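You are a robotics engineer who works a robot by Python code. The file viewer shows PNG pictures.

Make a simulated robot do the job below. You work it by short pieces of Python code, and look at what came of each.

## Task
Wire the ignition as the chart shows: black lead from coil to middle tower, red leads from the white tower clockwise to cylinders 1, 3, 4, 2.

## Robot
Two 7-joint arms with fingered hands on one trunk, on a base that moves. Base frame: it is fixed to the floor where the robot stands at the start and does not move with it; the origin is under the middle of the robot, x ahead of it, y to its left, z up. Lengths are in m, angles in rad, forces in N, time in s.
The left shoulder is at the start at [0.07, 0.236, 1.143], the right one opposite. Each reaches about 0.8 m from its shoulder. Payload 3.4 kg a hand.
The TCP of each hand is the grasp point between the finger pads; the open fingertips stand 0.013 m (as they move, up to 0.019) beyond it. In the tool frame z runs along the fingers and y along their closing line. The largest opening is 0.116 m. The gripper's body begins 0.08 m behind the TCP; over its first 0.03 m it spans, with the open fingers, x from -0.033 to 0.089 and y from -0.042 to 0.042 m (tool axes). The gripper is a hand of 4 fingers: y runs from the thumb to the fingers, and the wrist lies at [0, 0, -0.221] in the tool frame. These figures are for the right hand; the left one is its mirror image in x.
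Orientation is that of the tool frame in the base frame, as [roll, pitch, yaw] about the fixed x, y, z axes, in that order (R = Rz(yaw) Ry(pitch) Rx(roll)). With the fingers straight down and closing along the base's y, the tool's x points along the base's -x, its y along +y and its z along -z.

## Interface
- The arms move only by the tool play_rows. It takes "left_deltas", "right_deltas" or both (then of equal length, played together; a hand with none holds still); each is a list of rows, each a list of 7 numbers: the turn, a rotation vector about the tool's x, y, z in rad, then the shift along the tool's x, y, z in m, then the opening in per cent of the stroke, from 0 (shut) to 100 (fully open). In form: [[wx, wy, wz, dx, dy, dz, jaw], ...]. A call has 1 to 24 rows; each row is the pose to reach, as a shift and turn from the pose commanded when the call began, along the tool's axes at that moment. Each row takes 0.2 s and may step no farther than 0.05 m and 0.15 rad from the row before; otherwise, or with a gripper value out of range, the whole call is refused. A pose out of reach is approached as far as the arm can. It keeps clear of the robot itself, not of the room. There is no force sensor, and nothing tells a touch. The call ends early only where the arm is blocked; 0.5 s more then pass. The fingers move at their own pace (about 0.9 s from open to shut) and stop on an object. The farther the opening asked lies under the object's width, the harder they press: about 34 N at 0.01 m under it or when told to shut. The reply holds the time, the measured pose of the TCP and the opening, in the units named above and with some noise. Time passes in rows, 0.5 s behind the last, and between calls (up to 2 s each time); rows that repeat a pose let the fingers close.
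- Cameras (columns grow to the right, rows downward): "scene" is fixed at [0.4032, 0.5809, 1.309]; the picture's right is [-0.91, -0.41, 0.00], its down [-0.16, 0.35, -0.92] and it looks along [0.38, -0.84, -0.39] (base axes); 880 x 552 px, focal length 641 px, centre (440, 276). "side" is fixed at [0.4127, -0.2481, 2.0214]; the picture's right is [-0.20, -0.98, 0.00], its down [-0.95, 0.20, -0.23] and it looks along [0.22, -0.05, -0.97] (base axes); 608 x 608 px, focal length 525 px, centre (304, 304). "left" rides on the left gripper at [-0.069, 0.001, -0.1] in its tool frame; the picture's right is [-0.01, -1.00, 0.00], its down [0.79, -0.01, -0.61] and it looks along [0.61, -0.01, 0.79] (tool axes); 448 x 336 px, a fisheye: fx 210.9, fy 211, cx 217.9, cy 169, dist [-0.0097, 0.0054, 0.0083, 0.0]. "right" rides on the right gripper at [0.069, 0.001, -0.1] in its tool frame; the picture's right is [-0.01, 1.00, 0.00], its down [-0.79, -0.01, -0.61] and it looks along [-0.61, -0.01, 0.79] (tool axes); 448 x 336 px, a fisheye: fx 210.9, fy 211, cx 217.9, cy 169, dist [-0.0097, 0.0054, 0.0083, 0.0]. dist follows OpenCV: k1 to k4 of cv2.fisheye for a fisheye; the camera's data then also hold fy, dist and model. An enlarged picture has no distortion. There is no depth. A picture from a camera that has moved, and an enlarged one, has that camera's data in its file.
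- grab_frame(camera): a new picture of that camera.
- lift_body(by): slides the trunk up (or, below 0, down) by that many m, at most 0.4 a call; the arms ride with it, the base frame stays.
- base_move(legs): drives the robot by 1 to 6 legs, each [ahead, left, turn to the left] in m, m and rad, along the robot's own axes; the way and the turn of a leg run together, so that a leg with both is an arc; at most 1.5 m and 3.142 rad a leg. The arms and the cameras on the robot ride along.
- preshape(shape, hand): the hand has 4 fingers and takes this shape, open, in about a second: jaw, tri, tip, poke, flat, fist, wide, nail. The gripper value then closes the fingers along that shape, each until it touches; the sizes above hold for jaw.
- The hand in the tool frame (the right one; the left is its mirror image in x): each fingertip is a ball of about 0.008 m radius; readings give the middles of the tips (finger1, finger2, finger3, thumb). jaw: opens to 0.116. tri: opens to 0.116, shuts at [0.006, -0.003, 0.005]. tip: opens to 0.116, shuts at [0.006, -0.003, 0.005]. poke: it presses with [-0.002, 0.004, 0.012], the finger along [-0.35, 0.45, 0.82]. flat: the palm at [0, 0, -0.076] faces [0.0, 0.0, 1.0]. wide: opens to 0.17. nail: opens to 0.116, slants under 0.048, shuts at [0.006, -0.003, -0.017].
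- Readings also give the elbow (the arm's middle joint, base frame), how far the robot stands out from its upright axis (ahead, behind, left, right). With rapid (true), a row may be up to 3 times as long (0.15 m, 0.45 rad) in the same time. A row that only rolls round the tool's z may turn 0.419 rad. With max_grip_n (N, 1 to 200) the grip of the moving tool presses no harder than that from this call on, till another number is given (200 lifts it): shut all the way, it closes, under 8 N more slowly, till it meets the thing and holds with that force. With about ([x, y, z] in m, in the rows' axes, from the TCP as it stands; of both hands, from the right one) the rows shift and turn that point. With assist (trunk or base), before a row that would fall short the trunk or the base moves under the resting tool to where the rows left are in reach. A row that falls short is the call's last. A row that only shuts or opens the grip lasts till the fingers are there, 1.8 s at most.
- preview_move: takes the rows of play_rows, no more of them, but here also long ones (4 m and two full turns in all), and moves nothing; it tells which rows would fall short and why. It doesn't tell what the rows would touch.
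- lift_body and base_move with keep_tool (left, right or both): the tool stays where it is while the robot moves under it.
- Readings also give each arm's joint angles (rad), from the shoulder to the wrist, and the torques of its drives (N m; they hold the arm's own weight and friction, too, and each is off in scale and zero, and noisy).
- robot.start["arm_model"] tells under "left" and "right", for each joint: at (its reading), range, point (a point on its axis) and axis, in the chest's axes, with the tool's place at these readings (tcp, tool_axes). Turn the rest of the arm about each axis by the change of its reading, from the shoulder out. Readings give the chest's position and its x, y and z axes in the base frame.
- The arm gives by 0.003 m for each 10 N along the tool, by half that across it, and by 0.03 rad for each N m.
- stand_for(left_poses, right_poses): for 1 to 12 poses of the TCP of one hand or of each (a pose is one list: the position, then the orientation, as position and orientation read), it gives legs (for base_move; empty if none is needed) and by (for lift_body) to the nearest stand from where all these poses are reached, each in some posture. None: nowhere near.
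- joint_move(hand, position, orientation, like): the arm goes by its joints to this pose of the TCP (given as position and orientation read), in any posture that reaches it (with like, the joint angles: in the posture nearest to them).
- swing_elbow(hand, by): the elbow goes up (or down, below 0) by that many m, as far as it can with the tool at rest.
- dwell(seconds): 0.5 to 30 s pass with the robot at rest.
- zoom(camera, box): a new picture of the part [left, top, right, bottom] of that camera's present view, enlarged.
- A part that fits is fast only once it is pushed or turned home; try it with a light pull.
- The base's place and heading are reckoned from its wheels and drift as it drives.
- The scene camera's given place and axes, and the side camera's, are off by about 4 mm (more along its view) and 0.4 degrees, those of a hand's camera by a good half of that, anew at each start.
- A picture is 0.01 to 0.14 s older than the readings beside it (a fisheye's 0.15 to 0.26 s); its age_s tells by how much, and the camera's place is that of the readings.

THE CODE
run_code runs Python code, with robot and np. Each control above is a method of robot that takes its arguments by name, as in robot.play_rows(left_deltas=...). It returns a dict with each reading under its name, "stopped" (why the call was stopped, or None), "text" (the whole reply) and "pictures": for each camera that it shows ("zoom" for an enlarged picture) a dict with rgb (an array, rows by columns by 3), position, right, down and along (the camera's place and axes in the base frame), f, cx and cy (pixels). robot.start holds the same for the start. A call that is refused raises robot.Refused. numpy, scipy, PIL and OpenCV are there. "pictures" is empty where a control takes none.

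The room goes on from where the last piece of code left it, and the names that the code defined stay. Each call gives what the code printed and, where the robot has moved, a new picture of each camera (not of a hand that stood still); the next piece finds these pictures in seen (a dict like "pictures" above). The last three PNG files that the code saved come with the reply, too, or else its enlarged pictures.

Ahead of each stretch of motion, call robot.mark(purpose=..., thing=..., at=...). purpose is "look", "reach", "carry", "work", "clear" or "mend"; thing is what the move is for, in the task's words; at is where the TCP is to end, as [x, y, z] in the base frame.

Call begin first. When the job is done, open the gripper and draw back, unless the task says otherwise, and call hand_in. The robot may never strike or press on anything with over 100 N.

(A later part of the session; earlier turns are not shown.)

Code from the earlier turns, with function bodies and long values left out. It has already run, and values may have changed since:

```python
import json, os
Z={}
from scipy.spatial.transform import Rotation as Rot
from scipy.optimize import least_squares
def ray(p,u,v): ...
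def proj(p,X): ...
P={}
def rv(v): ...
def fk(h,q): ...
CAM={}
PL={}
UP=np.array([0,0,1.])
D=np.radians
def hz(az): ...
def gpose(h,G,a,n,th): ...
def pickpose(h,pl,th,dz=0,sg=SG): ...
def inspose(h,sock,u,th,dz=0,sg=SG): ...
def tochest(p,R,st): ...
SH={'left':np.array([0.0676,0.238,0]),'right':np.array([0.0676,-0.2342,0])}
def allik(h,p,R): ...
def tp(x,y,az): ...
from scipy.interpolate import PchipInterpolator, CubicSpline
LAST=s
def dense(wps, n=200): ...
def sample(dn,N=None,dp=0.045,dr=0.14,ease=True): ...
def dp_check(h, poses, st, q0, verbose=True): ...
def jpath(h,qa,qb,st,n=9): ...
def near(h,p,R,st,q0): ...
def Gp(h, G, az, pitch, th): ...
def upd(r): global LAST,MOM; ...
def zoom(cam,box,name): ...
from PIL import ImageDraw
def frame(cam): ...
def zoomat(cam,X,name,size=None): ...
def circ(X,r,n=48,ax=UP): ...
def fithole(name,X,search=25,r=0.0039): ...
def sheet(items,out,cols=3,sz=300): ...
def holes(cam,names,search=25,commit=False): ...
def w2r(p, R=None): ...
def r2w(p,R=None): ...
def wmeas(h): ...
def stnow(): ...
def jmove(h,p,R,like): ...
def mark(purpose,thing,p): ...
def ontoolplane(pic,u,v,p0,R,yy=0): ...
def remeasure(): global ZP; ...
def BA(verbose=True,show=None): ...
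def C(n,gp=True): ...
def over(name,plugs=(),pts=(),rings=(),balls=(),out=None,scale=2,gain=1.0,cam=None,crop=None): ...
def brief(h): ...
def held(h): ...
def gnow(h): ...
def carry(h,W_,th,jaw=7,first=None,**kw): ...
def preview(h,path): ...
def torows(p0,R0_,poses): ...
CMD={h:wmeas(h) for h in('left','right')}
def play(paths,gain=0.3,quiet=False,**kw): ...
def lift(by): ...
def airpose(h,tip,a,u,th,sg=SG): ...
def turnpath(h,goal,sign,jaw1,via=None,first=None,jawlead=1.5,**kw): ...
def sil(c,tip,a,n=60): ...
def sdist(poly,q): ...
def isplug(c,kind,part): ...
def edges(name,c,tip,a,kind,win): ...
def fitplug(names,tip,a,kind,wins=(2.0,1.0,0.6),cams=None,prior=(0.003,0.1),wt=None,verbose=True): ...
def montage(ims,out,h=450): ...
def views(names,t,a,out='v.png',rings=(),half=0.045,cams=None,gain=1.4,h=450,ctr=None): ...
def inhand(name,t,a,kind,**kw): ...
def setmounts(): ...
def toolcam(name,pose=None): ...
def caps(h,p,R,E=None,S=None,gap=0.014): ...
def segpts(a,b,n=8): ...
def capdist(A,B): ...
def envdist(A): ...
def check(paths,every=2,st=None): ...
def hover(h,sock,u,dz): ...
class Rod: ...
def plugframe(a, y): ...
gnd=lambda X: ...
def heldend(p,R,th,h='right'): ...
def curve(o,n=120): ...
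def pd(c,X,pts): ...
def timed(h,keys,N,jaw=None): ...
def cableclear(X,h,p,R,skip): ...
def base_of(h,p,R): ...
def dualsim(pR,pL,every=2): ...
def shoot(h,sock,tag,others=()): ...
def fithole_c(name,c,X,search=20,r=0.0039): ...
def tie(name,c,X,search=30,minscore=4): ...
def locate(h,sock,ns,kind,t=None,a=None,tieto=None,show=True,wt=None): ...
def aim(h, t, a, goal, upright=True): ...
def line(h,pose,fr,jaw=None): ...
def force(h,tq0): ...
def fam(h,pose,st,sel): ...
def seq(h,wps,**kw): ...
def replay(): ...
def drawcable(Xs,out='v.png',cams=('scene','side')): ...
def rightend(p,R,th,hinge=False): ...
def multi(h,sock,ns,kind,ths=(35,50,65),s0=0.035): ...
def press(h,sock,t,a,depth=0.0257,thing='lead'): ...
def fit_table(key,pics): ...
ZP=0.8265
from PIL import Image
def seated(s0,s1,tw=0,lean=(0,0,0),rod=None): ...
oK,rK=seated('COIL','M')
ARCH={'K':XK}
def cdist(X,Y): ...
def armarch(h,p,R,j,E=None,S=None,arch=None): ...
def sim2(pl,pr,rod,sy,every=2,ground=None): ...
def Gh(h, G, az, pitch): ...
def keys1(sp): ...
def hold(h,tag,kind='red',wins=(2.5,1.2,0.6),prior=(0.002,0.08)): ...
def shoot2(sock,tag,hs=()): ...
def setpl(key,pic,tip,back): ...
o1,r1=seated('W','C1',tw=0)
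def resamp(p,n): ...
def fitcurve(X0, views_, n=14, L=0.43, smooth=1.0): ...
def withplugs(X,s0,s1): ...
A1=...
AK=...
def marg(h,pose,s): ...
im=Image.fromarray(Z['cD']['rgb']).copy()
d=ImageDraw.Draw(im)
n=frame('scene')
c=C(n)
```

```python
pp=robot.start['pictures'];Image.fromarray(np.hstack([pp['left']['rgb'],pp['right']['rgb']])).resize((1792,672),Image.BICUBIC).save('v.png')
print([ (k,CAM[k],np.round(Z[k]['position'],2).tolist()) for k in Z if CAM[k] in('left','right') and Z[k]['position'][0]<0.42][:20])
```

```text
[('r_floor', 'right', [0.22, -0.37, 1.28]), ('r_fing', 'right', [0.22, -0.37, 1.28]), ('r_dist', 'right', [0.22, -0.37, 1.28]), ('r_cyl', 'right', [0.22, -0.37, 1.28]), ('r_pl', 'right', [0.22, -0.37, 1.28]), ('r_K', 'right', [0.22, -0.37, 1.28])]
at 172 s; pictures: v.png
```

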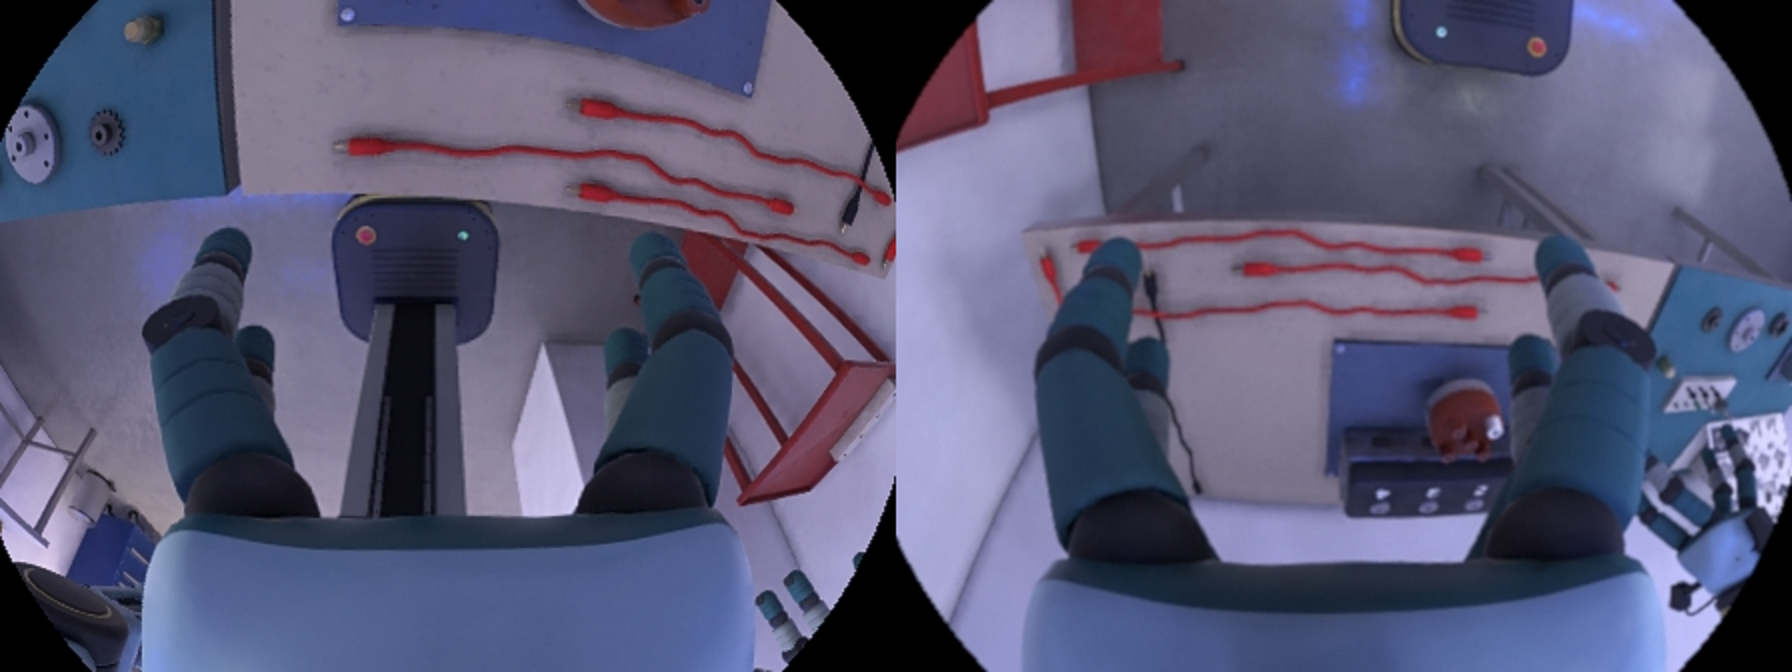

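```python
JOBS={'pAl':('right',pickpose('right',PL['Al'],50)),'T3':('right',inspose('right','T3',-12,50,0.01)),'p2a':('right',Gp('right',[0.70,-0.50,0.855],270,55,62)),'C3':('right',inspose('right','C3',305,62,0)),
'pDf':('right',pickpose('right',PL['Df'],50)),'T4':('right',inspose('right','T4',325,50,0.01)),'p2b':('right',Gp('right',[0.56,-0.50,0.855],247,55,62)),'C4':('right',inspose('right','C4',320,62,0)),
'pCr':('right',pickpose('right',PL['Cr'],62)),'C2':('right',inspose('right','C2',335,62,0)),'pCl':('left',pickpose('left',PL['Cl'],42)),'T2':('left',inspose('left','T2',205,42,0))}
def margf(h,pose,s):
    Q,m,E=allik(h,*tochest(*pose,s));k=Q[:,2]<0 if len(m) else []
    return float(m[k].max()) if len(m) and k.any() else -1
print(list(JOBS))
for b in[(0.28,-0.30,20),(0.32,-0.30,20),(0.36,-0.30,20),(0.36,-0.25,10),(0.40,-0.30,15),(0.30,-0.36,28),(0.34,-0.33,28),(0.38,-0.38,28),(0.34,-0.40,35)]:
    for z in(1.25,1.33):
        print(b,z,' '.join('%5.2f'%margf(h,ps,(b[0],b[1],D(b[2]),z)) for h,ps in JOBS.values()))
```

```text
['pAl', 'T3', 'p2a', 'C3', 'pDf', 'T4', 'p2b', 'C4', 'pCr', 'C2', 'pCl', 'T2']
(0.28, -0.3, 20) 1.25  0.37  0.57  0.34  0.78  1.09  0.79 -1.00  0.66  0.12 -1.00  0.10  0.33
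(0.28, -0.3, 20) 1.33  0.66  0.61  0.55  0.85  0.81  0.84  0.19  0.73  0.27 -1.00  0.18  0.44
(0.32, -0.3, 20) 1.25  0.30  0.65  0.20  0.83  0.97  0.71 -1.00  0.69  0.10  0.48  0.16  0.35
(0.32, -0.3, 20) 1.33  0.61  0.69  0.42  0.90  1.02  0.85  0.12  0.78  0.26 -1.00  0.22  0.49
(0.36, -0.3, 20) 1.25  0.26  0.73  0.08  0.87  0.89  0.55 -1.00  0.74  0.11  0.64  0.23  0.27
(0.36, -0.3, 20) 1.33  0.57  0.73  0.31  0.93  1.17  0.70  0.08  0.84  0.25  0.56  0.25  0.46
(0.36, -0.25, 10) 1.25  0.25  0.66  0.20  0.83  1.08  0.64 -1.00  0.69  0.06  0.48  0.11  0.32
(0.36, -0.25, 10) 1.33  0.56  0.67  0.42  0.88  0.90  0.78  0.12  0.77  0.22  0.35  0.14  0.41
(0.4, -0.3, 15) 1.25  0.27  0.72  0.02  0.80  0.88  0.50 -1.00  0.75  0.07  0.58  0.19  0.20
(0.4, -0.3, 15) 1.33  0.58  0.69  0.26  0.92  1.14  0.65  0.06  0.85  0.19  0.50  0.27  0.40
(0.3, -0.36, 28) 1.25  0.37  0.64  0.20  0.86  0.88  0.78 -1.00  0.73  0.16 -1.00  0.24  0.30
(0.3, -0.36, 28) 1.33  0.67  0.69  0.42  0.92  1.14  0.91  0.12  0.81  0.29 -1.00  0.30  0.49
(0.34, -0.33, 28) 1.25  0.27  0.73  0.06  0.86  0.82  0.55 -1.00  0.74  0.18  0.66  0.26  0.27
(0.34, -0.33, 28) 1.33  0.58  0.76  0.30  0.98  1.03  0.70  0.07  0.85  0.28  0.67  0.31  0.46
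(0.38, -0.38, 28) 1.25  0.36  0.76 -1.00  0.81  0.68  0.55 -1.00  0.75  0.19  0.65  0.28  0.06
(0.38, -0.38, 28) 1.33  0.66  0.73  0.23  0.94  0.84  0.69  0.08  0.88  0.28  0.56  0.39  0.27
(0.34, -0.4, 35) 1.25  0.37  0.75  0.04  0.89  0.74  0.61 -1.00  0.79  0.25  0.66  0.38  0.17
(0.34, -0.4, 35) 1.33  0.66  0.78  0.28  0.98  0.85  0.75  0.08  0.91  0.31  0.53  0.43  0.37
at 172 s; pictures: none, as the robot has not moved
```

```python
S2=(0.34,-0.33,D(28),1.373)
def rp(h,G,az,roll,pitch,th,side=-1):
    # plug axis at azimuth az, pitched down; hand rolled from the top toward azimuth az+side*90
    a=hz(az)*np.cos(D(pitch))-UP*np.sin(D(pitch));n0=UP*np.cos(D(pitch))+hz(az)*np.sin(D(pitch));n=n0*np.cos(D(roll))+hz(az+side*90)*np.sin(D(roll))
    return gpose(h,np.array(G,float),a,n,th)
GA=PL['Al']['tip']-0.038*PL['Al']['a'];print(GA)
th=50
W3=[rp('right',GA,97.4,-5,0,th),rp('right',[0.535,-0.222,0.875],97,5,0,th),rp('right',[0.545,-0.255,0.94],96,45,3,th),rp('right',[0.59,-0.285,0.995],93,85,18,th),rp('right',[0.66,-0.285,1.015],86,90,52,th),rp('right',[0.70,-0.235,1.02],80,90,82,th),inspose('right','T3',-11,th,0.044)]
def showpath(h,poses,st,q0,every=2,arch=None):
    o=dp_check(h,poses,st,q0,verbose=False);Rz=rv([0,0,st[2]])
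    for k in sorted(set(list(range(0,len(poses),every))+[len(poses)-1])):
        p,R,j=poses[k];E=S=None
        if o[k] is not None:
            c=np.array([st[0],st[1],st[3]]);E=c+Rz@(o[k][3]-c);S=c+Rz@SH[h]
        print(k,p.round(3),None if o[k] is None else (o[k][0].round(1).tolist(),round(float(o[k][1]),2),round(float(o[k][2]),2),E.round(2).tolist()),envdist(caps(h,p,R,E,S,gap=0.014 if j<10 else 0.008+j*0.00058)),armarch(h,p,R,j,E,S,arch))
    return o
Q,m,E=allik('right',*tochest(*W3[0],S2))
for i in range(0,len(m),max(1,len(m)//14)): print(Q[i].round(2),m[i].round(2),E[i].round(2))
path=sample(dense([(*w,0) for w in W3]));print(len(path))
k=Q[:,2]<0;q0=Q[k][m[k].argmax()]
o=showpath('right',path,S2,q0)
```

```text
[ 0.5448 -0.2007  0.8265]
[-0.68 -0.08 -0.26  1.76  0.77 -0.76 -0.06] 0.32 [-0.08 -0.2  -0.23]
[-0.72 -0.29 -0.11  1.76  0.72 -0.89 -0.25] 0.11 [-0.08 -0.15 -0.22]
[ 0.97  0.35 -2.48  1.76 -0.77 -0.75 -2.87] 0.08 [ 0.27 -0.31 -0.17]
[ 0.52  0.64 -1.89  1.76 -0.7  -0.44  2.82] 0.18 [ 0.18 -0.38 -0.21]
[ 0.26  0.67 -1.58  1.76 -0.48 -0.33  2.4 ] 0.6 [ 0.13 -0.38 -0.22]
[-0.    0.64 -1.26  1.76 -0.07 -0.28  1.78] 0.76 [ 0.08 -0.38 -0.24]
[-0.23  0.55 -0.97  1.76  0.38 -0.31  1.12] 0.76 [ 0.03 -0.36 -0.24]
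[-0.41  0.41 -0.73  1.76  0.65 -0.41  0.64] 0.74 [-0.02 -0.33 -0.25]
[-0.54  0.24 -0.54  1.76  0.76 -0.53  0.32] 0.61 [-0.05 -0.29 -0.24]
[-0.63  0.05 -0.37  1.76  0.78 -0.67  0.08] 0.45 [-0.07 -0.24 -0.24]
[-0.72 -0.29 -0.11  1.76 -2.42  0.89  2.89] 0.11 [-0.08 -0.15 -0.22]
[ 0.97  0.35 -2.48  1.76  2.37  0.75  0.27] 0.08 [ 0.27 -0.31 -0.17]
[ 0.81  0.5  -2.26  1.76  2.36  0.62  0.05] 0.3 [ 0.24 -0.35 -0.19]
[ 0.6   0.61 -1.99  1.76  2.41  0.49 -0.21] 0.45 [ 0.19 -0.37 -0.2 ]
[ 0.35  0.67 -1.68  1.76  2.57  0.37 -0.58] 0.3 [ 0.14 -0.38 -0.22]
[-0.23  0.55 -0.97  1.76 -2.76  0.31 -2.02] 0.1 [ 0.03 -0.36 -0.24]
[-0.41  0.41 -0.73  1.76 -2.49  0.41 -2.5 ] 0.37 [-0.02 -0.33 -0.25]
[-0.54  0.24 -0.54  1.76 -2.38  0.53 -2.82] 0.18 [-0.05 -0.29 -0.24]
23
0 [ 0.539 -0.202  0.866] ([0.3, 0.7, -1.6, 1.9, -0.3, -0.3, 2.3], 0.65, 0.11, [0.64, -0.62, 1.16]) (0.0092, 'prox', 'cap') (0.09, 'cam', '1')
2 [ 0.537 -0.224  0.913] ([0.6, 0.9, -1.8, 2.0, 0.0, -0.3, 2.4], 0.46, 0.18, [0.69, -0.63, 1.21]) (0.0119, 'prox', 'cap') (0.076, 'prox', 'K')
4 [ 0.546 -0.235  0.935] ([0.9, 0.9, -2.1, 2.0, 1.1, -0.1, 1.7], 0.47, 0.87, [0.73, -0.62, 1.25]) (0.0124, 'prox', 'T2') (0.062, 'cam', 'K')
6 [ 0.557 -0.245  0.953] ([1.3, 0.8, -2.5, 2.0, 0.6, 0.3, 2.6], 0.07, 0.56, [0.77, -0.57, 1.3]) (0.0149, 'prox', 'cap') (0.056, 'cam', 'K')
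8 [ 0.572 -0.258  0.971] ([0.6, 1.1, -1.6, 1.9, 2.3, -0.6, 0.9], 0.57, 1.98, [0.7, -0.66, 1.24]) (0.0268, 'prox', 'cap') (0.07, 'cam', 'K')
10 [ 0.591 -0.271  0.986] ([0.6, 1.1, -1.5, 1.9, 2.5, -0.8, 1.0], 0.4, 0.08, [0.7, -0.66, 1.25]) (0.0383, 'tip', 'T2') (0.068, 'tip', 'K')
12 [ 0.615 -0.277  0.996] ([0.7, 1.1, -1.5, 1.8, 2.5, -0.9, 1.3], 0.34, 0.16, [0.7, -0.66, 1.25]) (0.0444, 'tip', 'T2') (0.06, 'tip', 'K')
14 [ 0.648 -0.28   1.004] ([0.8, 1.1, -1.5, 1.9, 2.3, -0.9, 1.7], 0.52, 0.22, [0.71, -0.66, 1.27]) (0.0528, 'tip', 'T4') (0.059, 'tip', 'K')
16 [ 0.678 -0.281  1.008] ([0.9, 1.1, -1.6, 1.9, 2.2, -0.9, 2.1], 0.66, 0.2, [0.72, -0.65, 1.28]) (0.0522, 'prox', 'cover') (0.071, 'tip', 'K')
18 [ 0.705 -0.268  1.011] ([1.1, 1.0, -1.6, 1.7, 2.1, -1.1, 2.5], 0.48, 0.18, [0.74, -0.62, 1.28]) (0.0566, 'prox', 'cover') (0.062, 'tip', 'K')
20 [ 0.717 -0.232  1.012] ([1.2, 0.7, -1.7, 1.6, 2.0, -1.2, 2.8], 0.19, 0.13, [0.77, -0.55, 1.29]) (0.0485, 'tip', 'plugM') (0.042, 'tip', 'K')
22 [ 0.699 -0.172  1.005] ([1.3, 0.5, -1.8, 1.3, 2.1, -1.2, 2.9], 0.07, 0.09, [0.77, -0.47, 1.3]) (0.0219, 'tip', 'plugM') (0.013, 'tip', 'K')
at 172 s; pictures: none, as the robot has not moved
```

```python
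def bestpath(h,poses,st,q0=None,maxstep=0.75,sel=lambda Q:Q[:,2]<0.3):
    # widest-margin continuous posture sequence
    L=[]
    for p,R,j in poses:
        Q,m,E=allik(h,*tochest(p,R,st));k=sel(Q) if len(m) else np.zeros(0,bool);L.append((Q[k],m[k],E[k]))
    if any(len(l[1])==0 for l in L): return None,[i for i,l in enumerate(L) if len(l[1])==0]
    V=1/(L[0][1]+0.03)+(0 if q0 is None else 200*((L[0][0]-q0)**2).sum(1));B=[]
    for i in range(1,len(L)):
        d=np.abs(L[i][0][:,None]-L[i-1][0][None]);c=V[None]+np.where(d.max(2)<maxstep,8*(d**2).sum(2),1e4);B.append(c.argmin(1));V=c.min(1)+1/(L[i][1]+0.03)
    i=V.argmin();idx=[i]
    for b in B[::-1]: idx.append(b[idx[-1]])
    idx=idx[::-1];return V.min(),[(L[k][0][i],L[k][1][i],L[k][2][i]) for k,i in enumerate(idx)]
v,o=bestpath('right',path,S2);print(v)
for k in range(0,len(o),2): print(k,o[k][0].round(1),o[k][1].round(2))
for u in(-11,-18):
  for s in(S2,(0.34,-0.33,D(38),1.37),(0.34,-0.33,D(28),1.30),(0.38,-0.30,D(28),1.37)):
    Q,m,E=allik('right',*tochest(*inspose('right','T3',u,50,-0.01),s));k=(Q[:,4]>0)&(Q[:,6]>1)&(Q[:,2]<0)
    print(u,s,fam('right',inspose('right','T3',u,50,-0.01),s,lambda Q:(Q[:,4]>0)&(Q[:,6]>1)&(Q[:,2]<0)),fam('right',inspose('right','T3',u,50,-0.01),s,lambda Q:(Q[:,4]<0)&(Q[:,2]<0)))
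```

```text
45.60406661312009
0 [-0.5  0.4 -0.6  1.9 -2.4  0.5 -2.5] 0.43
2 [-0.5  0.6 -0.6  2.  -2.2  0.7 -2.3] 0.46
4 [-0.3  0.7 -0.6  2.  -1.9  0.8 -2.2] 0.47
6 [-0.3  0.7 -0.6  2.  -1.6  1.  -2.1] 0.54
8 [-0.2  0.8 -0.6  1.9 -1.4  1.  -1.9] 0.57
10 [-0.1  0.8 -0.6  1.9 -1.3  1.2 -1.8] 0.64
12 [-0.   0.9 -0.6  1.8 -1.1  1.2 -1.6] 0.69
14 [ 0.2  1.  -0.8  1.9 -1.1  1.1 -1.2] 0.65
16 [ 0.6  1.1 -1.2  1.9 -1.1  1.1 -0.9] 0.66
18 [ 0.9  1.  -1.4  1.7 -1.2  1.2 -0.6] 0.77
20 [ 1.2  0.7 -1.7  1.6 -1.1  1.2 -0.3] 0.78
22 [ 1.2  0.5 -1.7  1.3 -1.1  1.3 -0.2] 0.73
-11 (0.34, -0.33, np.float64(0.4886921905584123), 1.373) (0.31, [1.4, 0.3, -2.2, 1.2, 2.5, -1.0, 2.7]) (0.77, [1.2, 0.4, -1.8, 1.2, -1.0, 1.2, -0.3])
-11 (0.34, -0.33, np.float64(0.6632251157578453), 1.37) (0.27, [1.5, 0.5, -2.3, 1.4, 2.5, -0.9, 2.7]) (0.85, [1.1, 0.7, -1.7, 1.4, -1.1, 1.2, -0.2])
-11 (0.34, -0.33, np.float64(0.4886921905584123), 1.3) (0.25, [1.6, 0.4, -2.2, 1.4, 2.6, -1.1, 2.8]) (0.76, [1.3, 0.5, -1.8, 1.4, -1.0, 1.2, -0.2])
-11 (0.38, -0.3, np.float64(0.4886921905584123), 1.37) (0.26, [1.5, 0.4, -2.3, 1.5, 2.5, -0.9, 2.7]) (0.83, [1.1, 0.5, -1.7, 1.5, -1.2, 1.2, -0.2])
-18 (0.34, -0.33, np.float64(0.4886921905584123), 1.373) (0.28, [1.4, 0.3, -2.3, 1.3, 2.6, -0.9, 2.7]) (0.84, [1.1, 0.5, -1.7, 1.3, -1.1, 1.1, -0.2])
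-18 (0.34, -0.33, np.float64(0.6632251157578453), 1.37) (0.24, [1.5, 0.6, -2.3, 1.5, 2.6, -0.8, 2.7]) (0.9, [1.0, 0.8, -1.6, 1.5, -1.2, 1.1, -0.1])
-18 (0.34, -0.33, np.float64(0.4886921905584123), 1.3) (0.18, [1.7, 0.4, -2.3, 1.5, 2.6, -0.9, 2.8]) (0.82, [1.3, 0.6, -1.7, 1.5, -1.1, 1.2, -0.1])
-18 (0.38, -0.3, np.float64(0.4886921905584123), 1.37) (0.2, [1.5, 0.4, -2.3, 1.5, 2.5, -0.8, 2.8]) (0.9, [1.0, 0.6, -1.7, 1.5, -1.3, 1.1, -0.1])
at 172 s; pictures: none, as the robot has not moved
```

```python
st=stnow()
def restand(pose,s_from,s_to):
    Rz=rv([0,0,s_to[2]-s_from[2]]);return Rz@(pose[0]-[s_from[0],s_from[1],s_from[3]])+[s_to[0],s_to[1],s_to[3]],Rz@pose[1]
hovA=rp('right',[0.522,-0.222,0.895],97.4,-5,0,50);S2=(0.34,-0.33,D(28),st[3])
pre=restand(hovA,S2,st);print(pre[0])
def fkw(h,q,st):
    p,R=fk(h,np.array(q))[:2];Rz=rv([0,0,st[2]]);return Rz@p+[st[0]+.003,st[1]+.002,st[3]],Rz@R
def nearest(h,pose,st,like):
    Q,m,E=allik(h,*tochest(*pose,st));return Q[(((Q-like)**2).sum(1)+0.02/(m+0.05)).argmin()]
p,R=CMD['right'];wd=(p+hz(196)*0.05+UP*0.025,R)
qa=nearest('right',wd,st,LAST['right_joint angles']);qb=nearest('right',pre,st,[-0.5,0.4,-0.6,1.9,-2.4,0.5,-2.5]);print(qa.round(2),qb.round(2))
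mid=[fkw('right',qa+(qb-qa)*f,st) for f in np.linspace(0,1,9)]
for m_ in mid: print(m_[0].round(3),m_[1][:,2].round(2),m_[1][:,0].round(2),envdist(caps('right',*m_,gap=0.022)))
```

```text
[ 0.4446 -0.2731  0.9127]
[ 0.55  0.13 -1.69  1.85 -0.32 -1.54 -0.11] [-0.67  0.42 -0.59  2.09 -2.63  0.57 -2.48]
[ 0.568 -0.185  0.988] [ 0.73  0.2  -0.65] [-0.63 -0.18 -0.76] (0.0399, 'tip', 'plugW')
[ 0.587 -0.151  1.034] [ 0.8   0.38 -0.46] [-0.38 -0.28 -0.88] (0.0322, 'tip', 'plugW')
[ 0.602 -0.143  1.081] [ 0.84  0.49 -0.23] [-0.02 -0.4  -0.91] (0.0693, 'tip', 'plugW')
[ 0.604 -0.148  1.117] [ 0.83  0.55 -0.03] [ 0.35 -0.57 -0.75] (0.0897, 'prox', 'plugW')
[ 0.592 -0.156  1.131] [0.78 0.63 0.09] [ 0.61 -0.71 -0.36] (0.087, 'prox', 'plugW')
[ 0.568 -0.162  1.116] [0.68 0.73 0.09] [ 0.71 -0.69  0.18] (0.0874, 'prox', 'plugW')
[ 0.535 -0.175  1.068] [ 0.57  0.82 -0.05] [ 0.63 -0.4   0.66] (0.0903, 'tip', 'plugW')
[ 0.494 -0.207  0.995] [ 0.46  0.83 -0.32] [0.44 0.11 0.89] (0.0996, 'tip', 'cap')
[ 0.446 -0.274  0.914] [ 0.32  0.7  -0.64] [0.16 0.63 0.76] (0.0676, 'tip', 'table')
at 172 s; pictures: none, as the robot has not moved
```

```python
def rollpath(Ra,Rb,sign,fs):
    za,zb=Ra[:,2],Rb[:,2];ax=np.cross(za,zb);w=ax/np.linalg.norm(ax)*np.arccos(za@zb);Rm=rv(w)@Ra;r=Rot.from_matrix(Rm.T@Rb).as_rotvec()[2]
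    if np.sign(r)!=sign: r+=sign*2*np.pi
    print('swing %.0f roll %.0f'%(np.degrees(np.linalg.norm(w)),np.degrees(r)));return [rv(w*f)@Ra@rv([0,0,r*f]) for f in fs]
sgn=np.sign(Rot.from_matrix(mid[3][1].T@mid[4][1]).as_rotvec()[2]);print(sgn)
Rs=rollpath(wd[1],pre[1],sgn,[0.25,0.5,0.75])
pR,RR_=CMD['right'];pL,RL_=CMD['left']
relR=[(pR-UP*0.001,RR_,22)];relL=[(pL-UP*0.001,RL_,22)]
wR=[(pR+hz(196)*0.02+UP*0.008,RR_,22),(*wd,24),([0.535,-0.205,0.995],Rs[0],24),([0.505,-0.228,0.985],Rs[1],24),([0.475,-0.252,0.958],Rs[2],24),(*pre,24)]
wR=[(np.array(a,float),b,c) for a,b,c in wR]
pthR=relR+sample(dense([relR[0]]+wR))
park=Gp('left',[0.46,0.03,1.05],135,85,70)
wL=[(pL+hz(111)*0.02+UP*0.012,RL_,22),(pL+hz(111)*0.065+UP*0.045,RL_,24),(*Gp('left',[0.68,0.09,1.05],118,88,70),24),(*park,24)]
pthL=relL+sample(dense([relL[0]]+wL),N=len(pthR)-6)
print(len(pthR),len(pthL))
o=showpath('right',pthR,st,LAST['right_joint angles'],every=3);o=showpath('left',pthL,st,LAST['left_joint angles'],every=3)
v,o=bestpath('right',pthR,st,np.array(LAST['right_joint angles']));print(v,[ (x[0].round(1).tolist(),round(x[1],2)) for x in o[::4]])
```

```text
-1.0
swing 38 roll -220
31 26
0 [ 0.615 -0.17   0.962] ([0.6, 0.1, -1.6, 1.6, -0.3, -1.4, -0.1], 0.48, 0.02, [0.45, -0.52, 1.14]) (0.0016, 'tip', 'plugM') (0.013, 'tip', 'K')
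3 [ 0.556 -0.19   0.991] ([0.6, 0.2, -1.7, 1.9, -0.3, -1.5, -0.3], 0.47, 0.13, [0.44, -0.54, 1.14]) (0.051, 'tip', 'plugW') (0.051, 'tip', '1')
6 [ 0.543 -0.198  0.994] ([0.6, 0.3, -1.7, 2.0, -0.3, -1.5, -0.7], 0.51, 0.14, [0.44, -0.57, 1.14]) (0.0608, 'tip', 'plugW') (0.06, 'tip', '1')
9 [ 0.533 -0.206  0.995] ([0.7, 0.3, -1.8, 2.1, -0.2, -1.4, -1.0], 0.43, 0.08, [0.46, -0.58, 1.16]) (0.0715, 'tip', 'plugW') (0.071, 'tip', '1')
12 [ 0.52  -0.216  0.992] ([0.9, 0.3, -2.0, 2.1, -0.2, -1.4, -1.2], 0.37, 0.08, [0.5, -0.58, 1.2]) (0.0812, 'tip', 'T2') (0.091, 'tip', '1')
15 [ 0.507 -0.226  0.986] ([1.1, 0.3, -2.2, 2.2, -0.1, -1.3, -1.4], 0.32, 0.07, [0.53, -0.57, 1.24]) (0.0904, 'tip', 'T2') (0.103, 'tip', '1')
18 [ 0.494 -0.236  0.978] ([1.2, 0.3, -2.3, 2.2, -0.2, -1.3, -1.7], 0.25, 0.13, [0.54, -0.58, 1.25]) (0.1029, 'tip', 'T2') (0.117, 'tip', '1')
21 [ 0.482 -0.247  0.965] ([1.1, 0.4, -2.4, 2.2, -0.3, -1.2, -2.1], 0.2, 0.13, [0.53, -0.6, 1.24]) (0.1113, 'tip', 'cap') (0.136, 'tip', '1')
24 [ 0.468 -0.257  0.95 ] ([1.1, 0.4, -2.4, 2.2, -0.4, -1.1, -2.5], 0.17, 0.12, [0.52, -0.62, 1.24]) (0.0997, 'tip', 'table') (0.16, 'tip', '1')
27 [ 0.455 -0.266  0.931] ([1.0, 0.5, -2.4, 2.1, -0.6, -0.9, -2.9], 0.14, 0.12, [0.51, -0.64, 1.23]) (0.0841, 'tip', 'table') (0.173, 'tip', '1')
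30 [ 0.445 -0.273  0.913] ([-0.6, 0.5, -0.7, 2.1, -2.7, 0.5, -2.2], 0.12, 2.11, [0.19, -0.65, 1.16]) (0.0667, 'tip', 'table') (0.186, 'prox', '1')
0 [ 0.826 -0.039  0.961] ([1.3, 0.6, -1.9, 0.9, 2.1, -0.9, -2.8], 0.25, 0.05, [0.52, 0.09, 1.3]) (0.0027, 'tip', 'plugC1') (0.015, 'tip', '1')
3 [0.811 0.001 0.991] ([1.4, 0.8, -1.9, 1.1, 2.2, -0.9, -2.8], 0.23, 0.05, [0.51, 0.12, 1.33]) (0.0381, 'tip', 'cover') (0.039, 'tip', '1')
6 [0.784 0.045 1.02 ] ([1.6, 1.0, -2.1, 1.2, 2.2, -0.9, -2.7], 0.26, 0.07, [0.48, 0.16, 1.36]) (0.0831, 'prox', 'plugCOIL') (0.059, 'prox', 'K')
9 [0.739 0.082 1.038] ([1.8, 1.1, -2.2, 1.4, 2.1, -0.9, -2.7], 0.32, 0.08, [0.43, 0.19, 1.38]) (0.0917, 'tip', 'plugCOIL') (0.064, 'prox', 'K')
12 [0.685 0.106 1.048] ([1.7, 1.4, -2.1, 1.7, 1.8, -1.0, -2.5], 0.45, 0.15, [0.37, 0.21, 1.37]) (0.1047, 'tip', 'plugCOIL') (0.089, 'tip', 'K')
15 [0.624 0.106 1.049] ([-0.1, 1.8, -0.4, 1.9, 1.9, -0.8, -2.4], 0.58, 0.22, [0.33, 0.22, 1.41]) (0.1199, 'tip', 'plugCOIL') (0.106, 'tip', 'K')
18 [0.564 0.097 1.05 ] ([0.1, 2.0, -0.7, 2.2, 1.9, -0.6, -2.3], 0.34, 0.09, [0.31, 0.2, 1.47]) (0.1439, 'tip', 'plugCOIL') (0.133, 'tip', 'K')
21 [0.507 0.078 1.05 ] ([-0.0, 2.2, -0.9, 2.4, 1.9, -0.3, -2.2], 0.12, 0.1, [0.32, 0.17, 1.53]) (0.1711, 'tip', 'plugCOIL') (0.162, 'tip', 'K')
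24 [0.454 0.049 1.05 ] None (0.2035, 'tip', 'plugCOIL') (0.194, 'prox', 'K')
25 [0.446 0.044 1.05 ] None (0.2086, 'tip', 'plugCOIL') (0.198, 'prox', 'K')
3687.9830524755916 [([-0.4, -0.4, -0.7, 1.6, 2.2, 0.7, 2.1], np.float64(0.02)), ([-0.3, 0.1, -1.1, 1.9, 2.4, 1.1, 2.1], np.float64(0.46)), ([-0.4, 0.1, -1.0, 2.1, 2.5, 1.0, 1.3], np.float64(0.4)), ([-0.4, 0.2, -1.0, 2.1, 2.6, 1.0, 0.8], np.float64(0.26)), ([-0.2, 0.5, -1.1, 2.2, 2.7, 1.0, 0.5], np.float64(0.11)), ([0.4, 0.7, -1.7, 2.2, 2.8, 1.0, 0.5], np.float64(0.09)), ([0.8, 0.6, -2.1, 2.2, 2.7, 0.9, 0.3], np.float64(0.16)), ([0.8, 0.7, -2.2, 2.1, 2.5, 0.8, -0.1], np.float64(0.31))]
at 172 s; pictures: none, as the robot has not moved
```

```python
for k,(h,ps) in JOBS.items():
    Q,m,E=allik(h,*tochest(*ps,S2));out=[]
    for s6 in(-1,1):
        for s7 in(-1,1):
            kk=(Q[:,2]<0)&(np.sign(Q[:,5])==s6)&(np.sign(Q[:,4]+Q[:,6])==s7)
            if kk.any(): out.append((round(float(m[kk].max()),2),Q[kk][m[kk].argmax()].round(1).tolist()))
    print(k,*out)
```

```text
pAl (0.15, [0.9, 0.4, -2.4, 1.7, -0.8, -0.6, -2.8]) (0.77, [0.2, 0.7, -1.5, 1.7, -0.1, -0.3, 2.1]) (0.47, [-0.4, 0.4, -0.7, 1.7, -2.4, 0.5, -2.5]) (0.47, [0.7, 0.6, -2.1, 1.7, 2.4, 0.4, -0.0])
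T3 (0.3, [1.5, 0.3, -2.2, 1.3, 2.6, -1.0, 2.7]) (0.77, [1.2, 0.4, -1.8, 1.3, -1.0, 1.2, -0.3])
p2a (0.45, [0.9, 1.3, -2.0, 2.1, 0.7, -0.9, -1.5]) (0.45, [0.9, 1.3, -2.0, 2.1, -2.4, 0.9, 1.6])
C3 (0.2, [0.9, 0.8, -1.2, 1.4, 1.6, -1.1, -2.8]) (0.98, [1.1, 0.8, -1.6, 1.4, -1.4, 1.0, 0.3])
pDf (1.0, [0.1, 1.3, -1.5, 1.0, -1.2, -0.6, -1.4]) (1.0, [-0.0, 1.3, -1.3, 1.0, 1.8, 0.5, 1.7])
T4 (0.03, [0.6, 0.8, -1.1, 1.7, 1.6, -1.2, -3.0]) (0.11, [1.6, 0.6, -2.5, 1.7, 2.7, -0.6, 2.8]) (0.8, [1.1, 0.8, -1.7, 1.7, -1.2, 0.9, 0.1])
p2b (0.24, [0.8, 1.2, -2.3, 2.3, 0.3, -1.0, -0.6]) (0.03, [0.8, 1.2, -2.3, 2.3, -2.8, 1.0, 2.5])
C4 (0.14, [1.6, 0.8, -2.4, 1.4, 2.4, -0.8, 2.9]) (0.9, [1.1, 0.9, -1.6, 1.4, -1.3, 1.1, -0.1])
pCr (0.34, [0.3, 0.7, -2.1, 1.7, 0.8, -1.7, -0.8]) (0.35, [0.3, 0.6, -2.2, 1.7, 0.8, -1.6, -0.7]) (0.34, [0.3, 0.7, -2.1, 1.7, -2.4, 1.7, 2.4]) (0.35, [0.3, 0.6, -2.2, 1.7, -2.3, 1.6, 2.4])
C2 (0.34, [0.9, -0.1, -0.2, 0.5, 0.6, -1.7, 2.7]) (0.5, [1.3, 0.1, -2.0, 0.5, -0.8, 1.3, -0.4])
pCl (0.32, [-0.5, -0.1, -1.0, 1.4, -1.1, -1.7, -2.5]) (0.15, [0.7, -0.2, -2.4, 1.4, -2.3, 1.8, 1.7]) (0.32, [-0.5, -0.1, -1.0, 1.4, 2.1, 1.7, 0.6])
T2 (0.59, [-0.2, 0.2, -1.3, 1.9, -0.9, -1.4, -0.3]) (0.24, [1.2, -0.2, -2.3, 1.9, 0.3, -1.8, 0.8]) (0.15, [1.3, -0.3, -2.4, 1.9, -2.7, 1.7, -2.2]) (0.39, [-0.5, 0.0, -1.0, 1.9, 2.0, 1.1, 2.6])
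at 172 s; pictures: none, as the robot has not moved
```

```python
wR=[(pR+hz(196)*0.02+UP*0.008,RR_,20),(*wd,24),(np.array([0.525,-0.22,0.975]),Rs[0],24)]
relR=[(pR-UP*0.001,RR_,20)]
pthR=relR+sample(dense([relR[0]]+wR))
park=Gp('left',[0.445,0.025,0.93],138,85,70)
wL=[(pL+hz(111)*0.02+UP*0.012,RL_,22),(pL+hz(111)*0.065+UP*0.04,RL_,24),(*Gp('left',[0.69,0.085,1.015],118,88,70),24),(*Gp('left',[0.56,0.08,0.97],130,86,70),24),(*park,24)]
pthL=relL+sample(dense([relL[0]]+wL))
N=max(len(pthR),len(pthL));pthR=relR+sample(dense([relR[0]]+wR),N=N-1);pthL=relL+sample(dense([relL[0]]+wL),N=N-1);print(N)
o=showpath('right',pthR,st,LAST['right_joint angles'],every=2);qa=o[-1][0];o=showpath('left',pthL,st,LAST['left_joint angles'],every=2)
qb=nearest('right',pre,st,[-0.4,0.5,-0.7,2.0,-2.5,0.5,-2.3]);print(qb.round(2))
for f in np.linspace(0,1,7):
    m_=fkw('right',qa+(qb-qa)*f,st);print(m_[0].round(3),envdist(caps('right',*m_,gap=0.022)),armarch('right',*m_,24))
print(robot.preview_move(left_deltas=torows(*CMD['left'],pthL),right_deltas=torows(*CMD['right'],pthR))['text'])
```

```text
14
0 [ 0.615 -0.17   0.962] ([0.6, 0.1, -1.6, 1.6, -0.3, -1.4, -0.1], 0.48, 0.02, [0.45, -0.52, 1.14]) (0.0011, 'tip', 'plugW') (0.013, 'tip', '1')
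2 [ 0.574 -0.181  0.984] ([0.6, 0.1, -1.7, 1.8, -0.3, -1.5, -0.1], 0.49, 0.11, [0.44, -0.53, 1.14]) (0.0323, 'tip', 'plugW') (0.034, 'tip', '1')
4 [ 0.553 -0.193  0.988] ([0.5, 0.2, -1.7, 1.9, -0.3, -1.5, -0.3], 0.47, 0.09, [0.44, -0.55, 1.14]) (0.0535, 'tip', 'plugW') (0.055, 'tip', '1')
6 [ 0.541 -0.203  0.987] ([0.5, 0.2, -1.7, 2.0, -0.4, -1.5, -0.4], 0.49, 0.09, [0.43, -0.56, 1.14]) (0.0653, 'tip', 'plugW') (0.067, 'tip', '1')
8 [ 0.532 -0.211  0.985] ([0.5, 0.3, -1.8, 2.0, -0.4, -1.5, -0.6], 0.49, 0.09, [0.43, -0.58, 1.14]) (0.0736, 'tip', 'plugW') (0.076, 'tip', '1')
10 [ 0.527 -0.217  0.982] ([0.5, 0.3, -1.8, 2.1, -0.4, -1.4, -0.8], 0.46, 0.09, [0.43, -0.59, 1.14]) (0.0769, 'tip', 'T2') (0.081, 'tip', '1')
12 [ 0.525 -0.22   0.977] ([0.5, 0.4, -1.8, 2.1, -0.4, -1.4, -1.0], 0.45, 0.1, [0.43, -0.6, 1.14]) (0.0751, 'tip', 'T2') (0.083, 'tip', '1')
13 [ 0.525 -0.22   0.975] ([0.5, 0.4, -1.8, 2.1, -0.4, -1.4, -1.0], 0.45, 0.04, [0.43, -0.6, 1.14]) (0.0741, 'tip', 'T2') (0.083, 'tip', '1')
0 [ 0.826 -0.039  0.961] ([1.3, 0.6, -1.9, 0.9, 2.1, -0.9, -2.8], 0.25, 0.05, [0.52, 0.09, 1.3]) (0.0027, 'tip', 'plugC1') (0.015, 'tip', '1')
2 [0.807 0.012 0.998] ([1.4, 0.8, -1.8, 1.1, 2.1, -0.9, -2.8], 0.24, 0.12, [0.5, 0.13, 1.32]) (0.0492, 'tip', 'cover') (0.051, 'tip', '1')
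4 [0.752 0.073 1.011] ([1.5, 1.1, -2.0, 1.3, 2.0, -0.9, -2.7], 0.32, 0.15, [0.44, 0.18, 1.35]) (0.0774, 'prox', 'plugCOIL') (0.06, 'prox', 'K')
6 [0.674 0.102 1.014] ([1.5, 1.4, -1.9, 1.7, 1.8, -0.9, -2.5], 0.51, 0.18, [0.37, 0.21, 1.36]) (0.0883, 'tip', 'plugCOIL') (0.086, 'tip', 'K')
8 [0.594 0.099 0.989] ([1.3, 1.6, -1.9, 2.0, 1.6, -0.8, -2.3], 0.55, 0.39, [0.31, 0.22, 1.36]) (0.1115, 'tip', 'coilbody') (0.118, 'tip', 'K')
10 [0.516 0.088 0.959] ([1.3, 1.8, -2.1, 2.2, 1.3, -0.7, -2.0], 0.35, 0.15, [0.26, 0.22, 1.37]) (0.123, 'tip', 'table') (0.164, 'tip', 'K')
12 [0.445 0.049 0.935] ([1.3, 1.9, -2.3, 2.3, 0.8, -0.6, -1.6], 0.19, 0.29, [0.24, 0.21, 1.37]) (0.0992, 'tip', 'table') (0.202, 'prox', 'K')
13 [0.43  0.038 0.93 ] ([1.3, 1.9, -2.4, 2.4, 0.6, -0.5, -1.4], 0.16, 0.15, [0.24, 0.21, 1.37]) (0.0941, 'tip', 'table') (0.212, 'prox', 'K')
[-0.62  0.48 -0.66  2.09 -2.68  0.53 -2.36]
[ 0.526 -0.221  0.976] (0.0737, 'tip', 'T2') (0.083, 'tip', '1')
[ 0.555 -0.175  1.048] (0.0724, 'tip', 'plugW') (0.057, 'tip', '1')
[ 0.565 -0.164  1.11 ] (0.0955, 'tip', 'plugW') (0.062, 'tip', '1')
[ 0.551 -0.164  1.134] (0.1103, 'prox', 'plugW') (0.075, 'tip', 'K')
[ 0.523 -0.169  1.104] (0.1124, 'prox', 'plugW') (0.091, 'tip', '1')
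[ 0.488 -0.195  1.021] (0.111, 'prox', 'T2') (0.111, 'tip', '1')
[ 0.446 -0.274  0.914] (0.0676, 'tip', 'table') (0.185, 'prox', '1')
every row is in reach
left fingertips at the last pose, as now bent (base frame): [[0.418, 0.04, 0.919], [0.441, 0.011, 0.929], [0.457, 0.028, 0.929], [0.424, 0.047, 0.921]]
right fingertips at the last pose, as now bent (base frame): [[0.525, -0.239, 0.961], [0.521, -0.202, 0.974], [0.54, -0.212, 0.987], [0.53, -0.242, 0.966]]
at 172 s; pictures: scene, side
```

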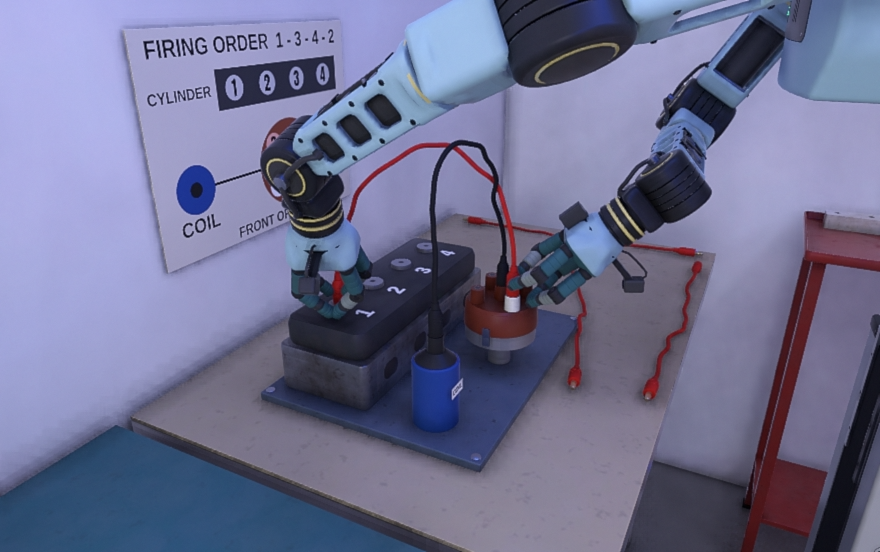

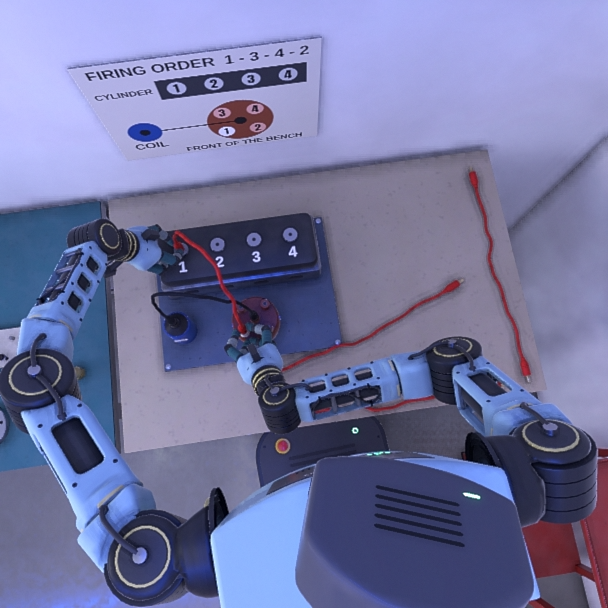

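```python
pthR[0]=(pR,RR_,20);pthL[0]=(pL,RL_,22)
mark('clear','red lead for cylinder 1',pthR[-1][0])
r=play({'left':pthL,'right':pthR},gain=0.5)
zoom('scene',[300,200,560,363],'c1done')
```

```text
err [ 0.0012 -0.0026  0.0002] [-0.003  -0.007   0.0017]
left t 175.6 p [0.4316 0.0356 0.9301] rpy [-3.139 -0.269 -0.732] gap 0.0279 q [ 1.112  1.817 -2.264  2.349  0.541 -0.508 -1.323] tq [0.91, 3.16, 2.72, 2.19, -0.05, 0.14, -0.02] chest z 1.3756
  tips [[-0.0187, 0.0222, 0.0059], [0.0187, 0.0222, 0.0048], [0.0194, -0.0222, 0.0049], [-0.0186, -0.0224, 0.0046]]
err [ 0.0009 -0.0014 -0.0011] [-0.0001  0.0018 -0.0012]
right t 175.6 p [ 0.5259 -0.2214  0.9739] rpy [-2.474  0.527 -1.655] gap 0.028 q [ 0.824  0.271 -2.005  2.053 -0.199 -1.463 -0.756] tq [7.83, -1.54, 5.14, 3.97, -0.48, 0.03, 0.02] chest z 1.3756
  tips [[0.019, 0.0225, 0.0049], [-0.0188, 0.0218, 0.0043], [-0.0192, -0.0226, 0.0055], [0.019, -0.0221, 0.0037]]
at 176 s; pictures: scene, right, left, side, c1done.png
```

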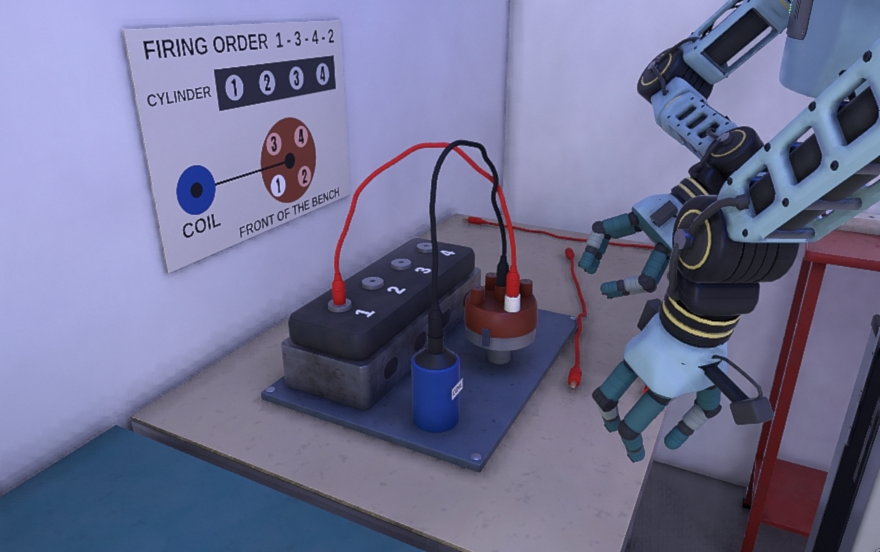

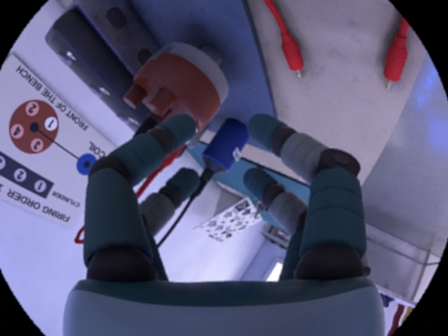

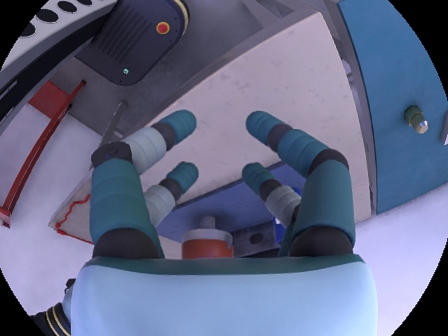

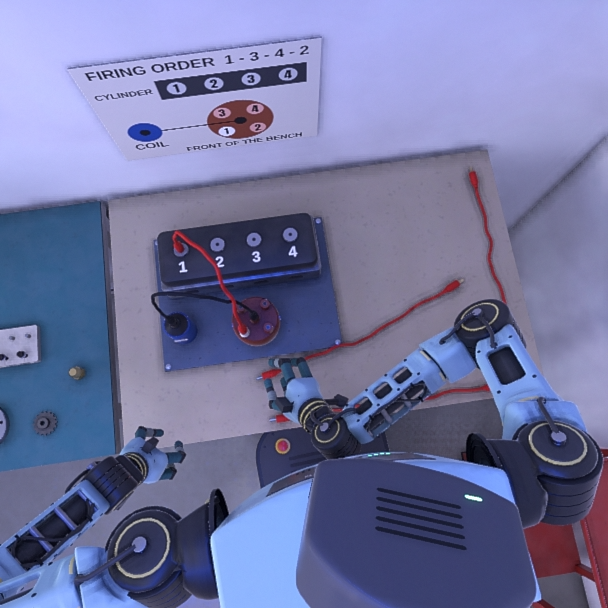

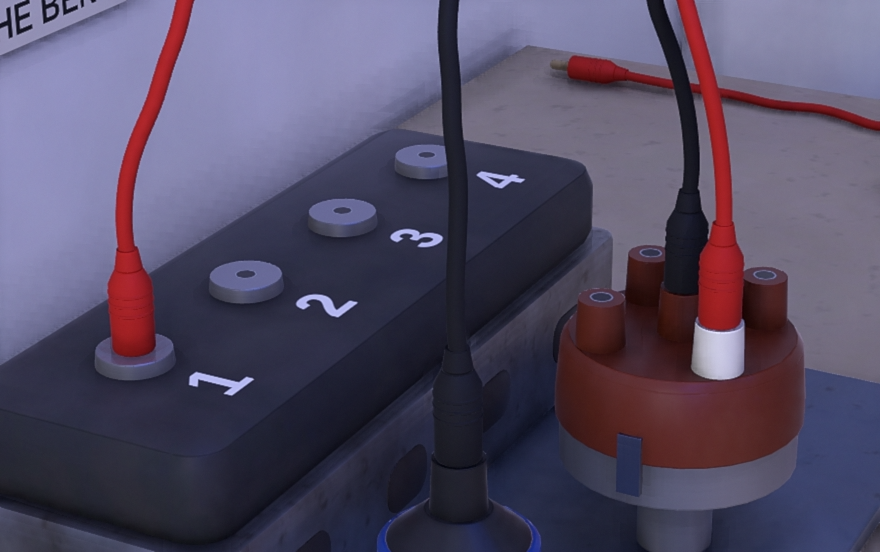

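```python
st=stnow();S2=(0.34,-0.33,D(28),st[3]);pre=restand(hovA,S2,st)
mark('reach','red lead for cylinder 3',hovA[0])
r=jmove('right',*pre,like=qb);brief('right');print(r['text'][:200])
CMD['right']=pre;print(wmeas('right')[0]-pre[0])
```

```text
right t 179.3 p [ 0.4435 -0.2739  0.9137] rpy [ 3.01  -0.87   1.314] gap 0.0281 q [-0.609  0.496 -0.674  2.087 -2.704  0.525 -2.321] tq [-1.32, -0.16, -0.33, 4.82, 0.2, -0.41, 0.08] chest z 1.3734
  tips [[0.019, 0.0225, 0.0049], [-0.0188, 0.0218, 0.0043], [-0.0192, -0.0226, 0.0055], [0.019, -0.0221, 0.0037]]
time: 179.3
left_position: [0.4317, 0.0313, 0.9295]
left_orientation: [-3.139, -0.269, -0.733]
left_finger_gap: 0.0279
left_shape: jaw
left_fingertips: [[-0.0187, 0.0222, 0.0059], [0.0187, 0.0222, 0.0
[ 0.0007 -0.0003  0.001 ]
at 179 s; pictures: scene, right, side
```

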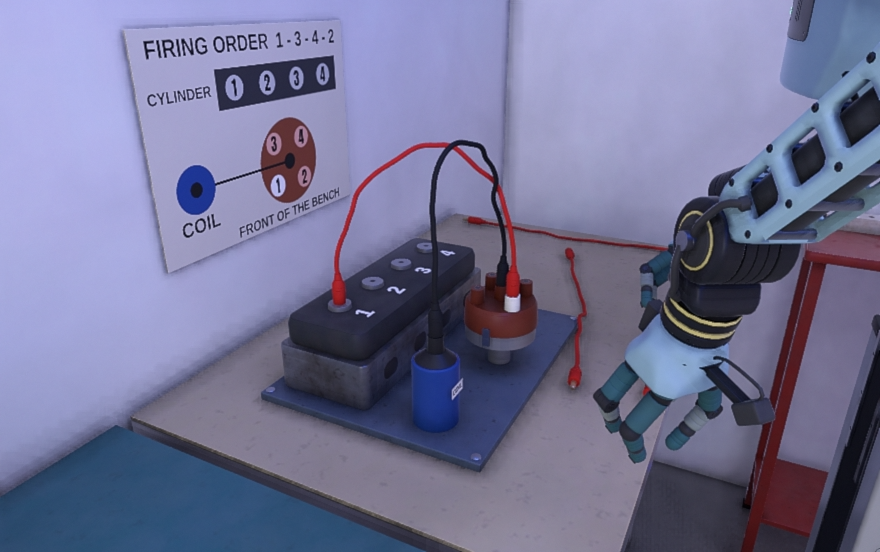

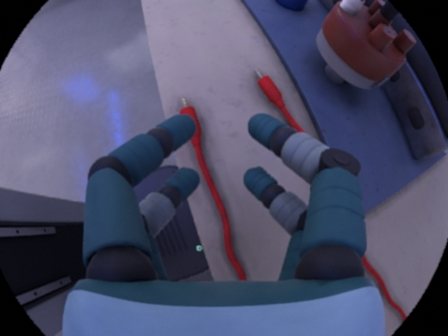

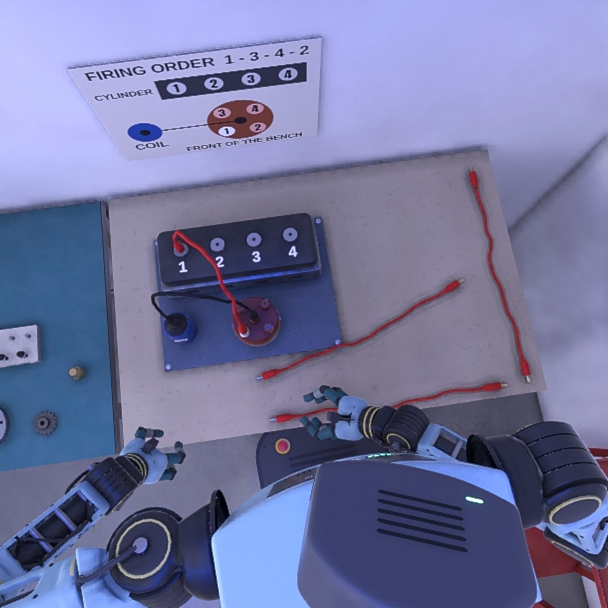

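```python
ims=[]
for key in('Al','Cl','Cr','Df','Dn','Ar'):
    pl=PL[key];n='s'+key+'9';zoomat('side',pl['tip']-0.025*pl['a'],n,70);os.remove(n+'.png')
    t,a=fit_table(key,[n]);o=C(n)['position'];m=t-0.025*a;m=o+(m-o)*(ZP-o[2])/(m[2]-o[2]);a=a*[1,1,0];a/=np.linalg.norm(a)
    new=dict(tip=m+0.025*a,a=a,az=np.degrees(np.arctan2(a[1],a[0])));print('   ',key,new['tip'].round(4),(new['tip']-pl['tip']).round(4),round(new['az'],1));PL[key]=new
    ims.append(over(n,[(new['tip'],a)],out='none',scale=1,gain=1.2))
montage(ims[:3],'v1.png',420);montage(ims[3:],'v2.png',420)
```

```text
plug tip [ 0.5415 -0.163   0.8107] axis [-0.1264  0.9919 -0.0106] n {'sAl9': 157} med 0.05
Al [ 0.0015  0.     -0.0158] 97.3 97.4
    Al [ 0.5398 -0.1638  0.8265] [-0.0002 -0.0007  0.    ] 97.3
plug tip [ 0.445  -0.1762  0.8143] axis [0.0559 0.9984 0.0024] n {'sCl9': 157} med 0.21
Cl [ 0.     -0.0006 -0.0122] 86.8 86.9
    Cl [ 0.4447 -0.1767  0.8265] [-0.0003 -0.0011  0.    ] 86.8
plug tip [ 0.4147 -0.7196  0.8197] axis [-0.0556 -0.9984 -0.0074] n {'sCr9': 149} med 0.29
Cr [ 0.0005 -0.0015 -0.0068] -93.2 -94.0
    Cr [ 0.4147 -0.7171  0.8265] [0.0005 0.0009 0.    ] -93.2
plug tip [ 0.9517 -0.7841  0.8213] axis [ 0.9977 -0.0478 -0.0474] n {'sDf9': 143} med 0.09
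Df [ 0.001  -0.0017 -0.0052] -2.7 -1.9
    Df [ 0.95   -0.7823  0.8265] [-0.0007  0.0001  0.    ] -2.7
plug tip [ 0.4095 -0.7699  0.8219] axis [-0.9996  0.0129 -0.0261] n {'sDn9': 161} med 0.2
Dn [-0.0001 -0.0018 -0.0046] 179.3 178.7
    Dn [ 0.4094 -0.7682  0.8265] [-0.0002 -0.0001  0.    ] 179.3
plug tip [ 0.6745 -0.6894  0.8184] axis [ 0.3626 -0.9319 -0.0118] n {'sAr9': 145} med 0.29
Ar [ 0.0016 -0.0027 -0.0081] -68.7 -68.7
    Ar [ 0.6729 -0.6867  0.8265] [-0. -0.  0.] -68.7
at 179 s; pictures: v1.png, v2.png
```

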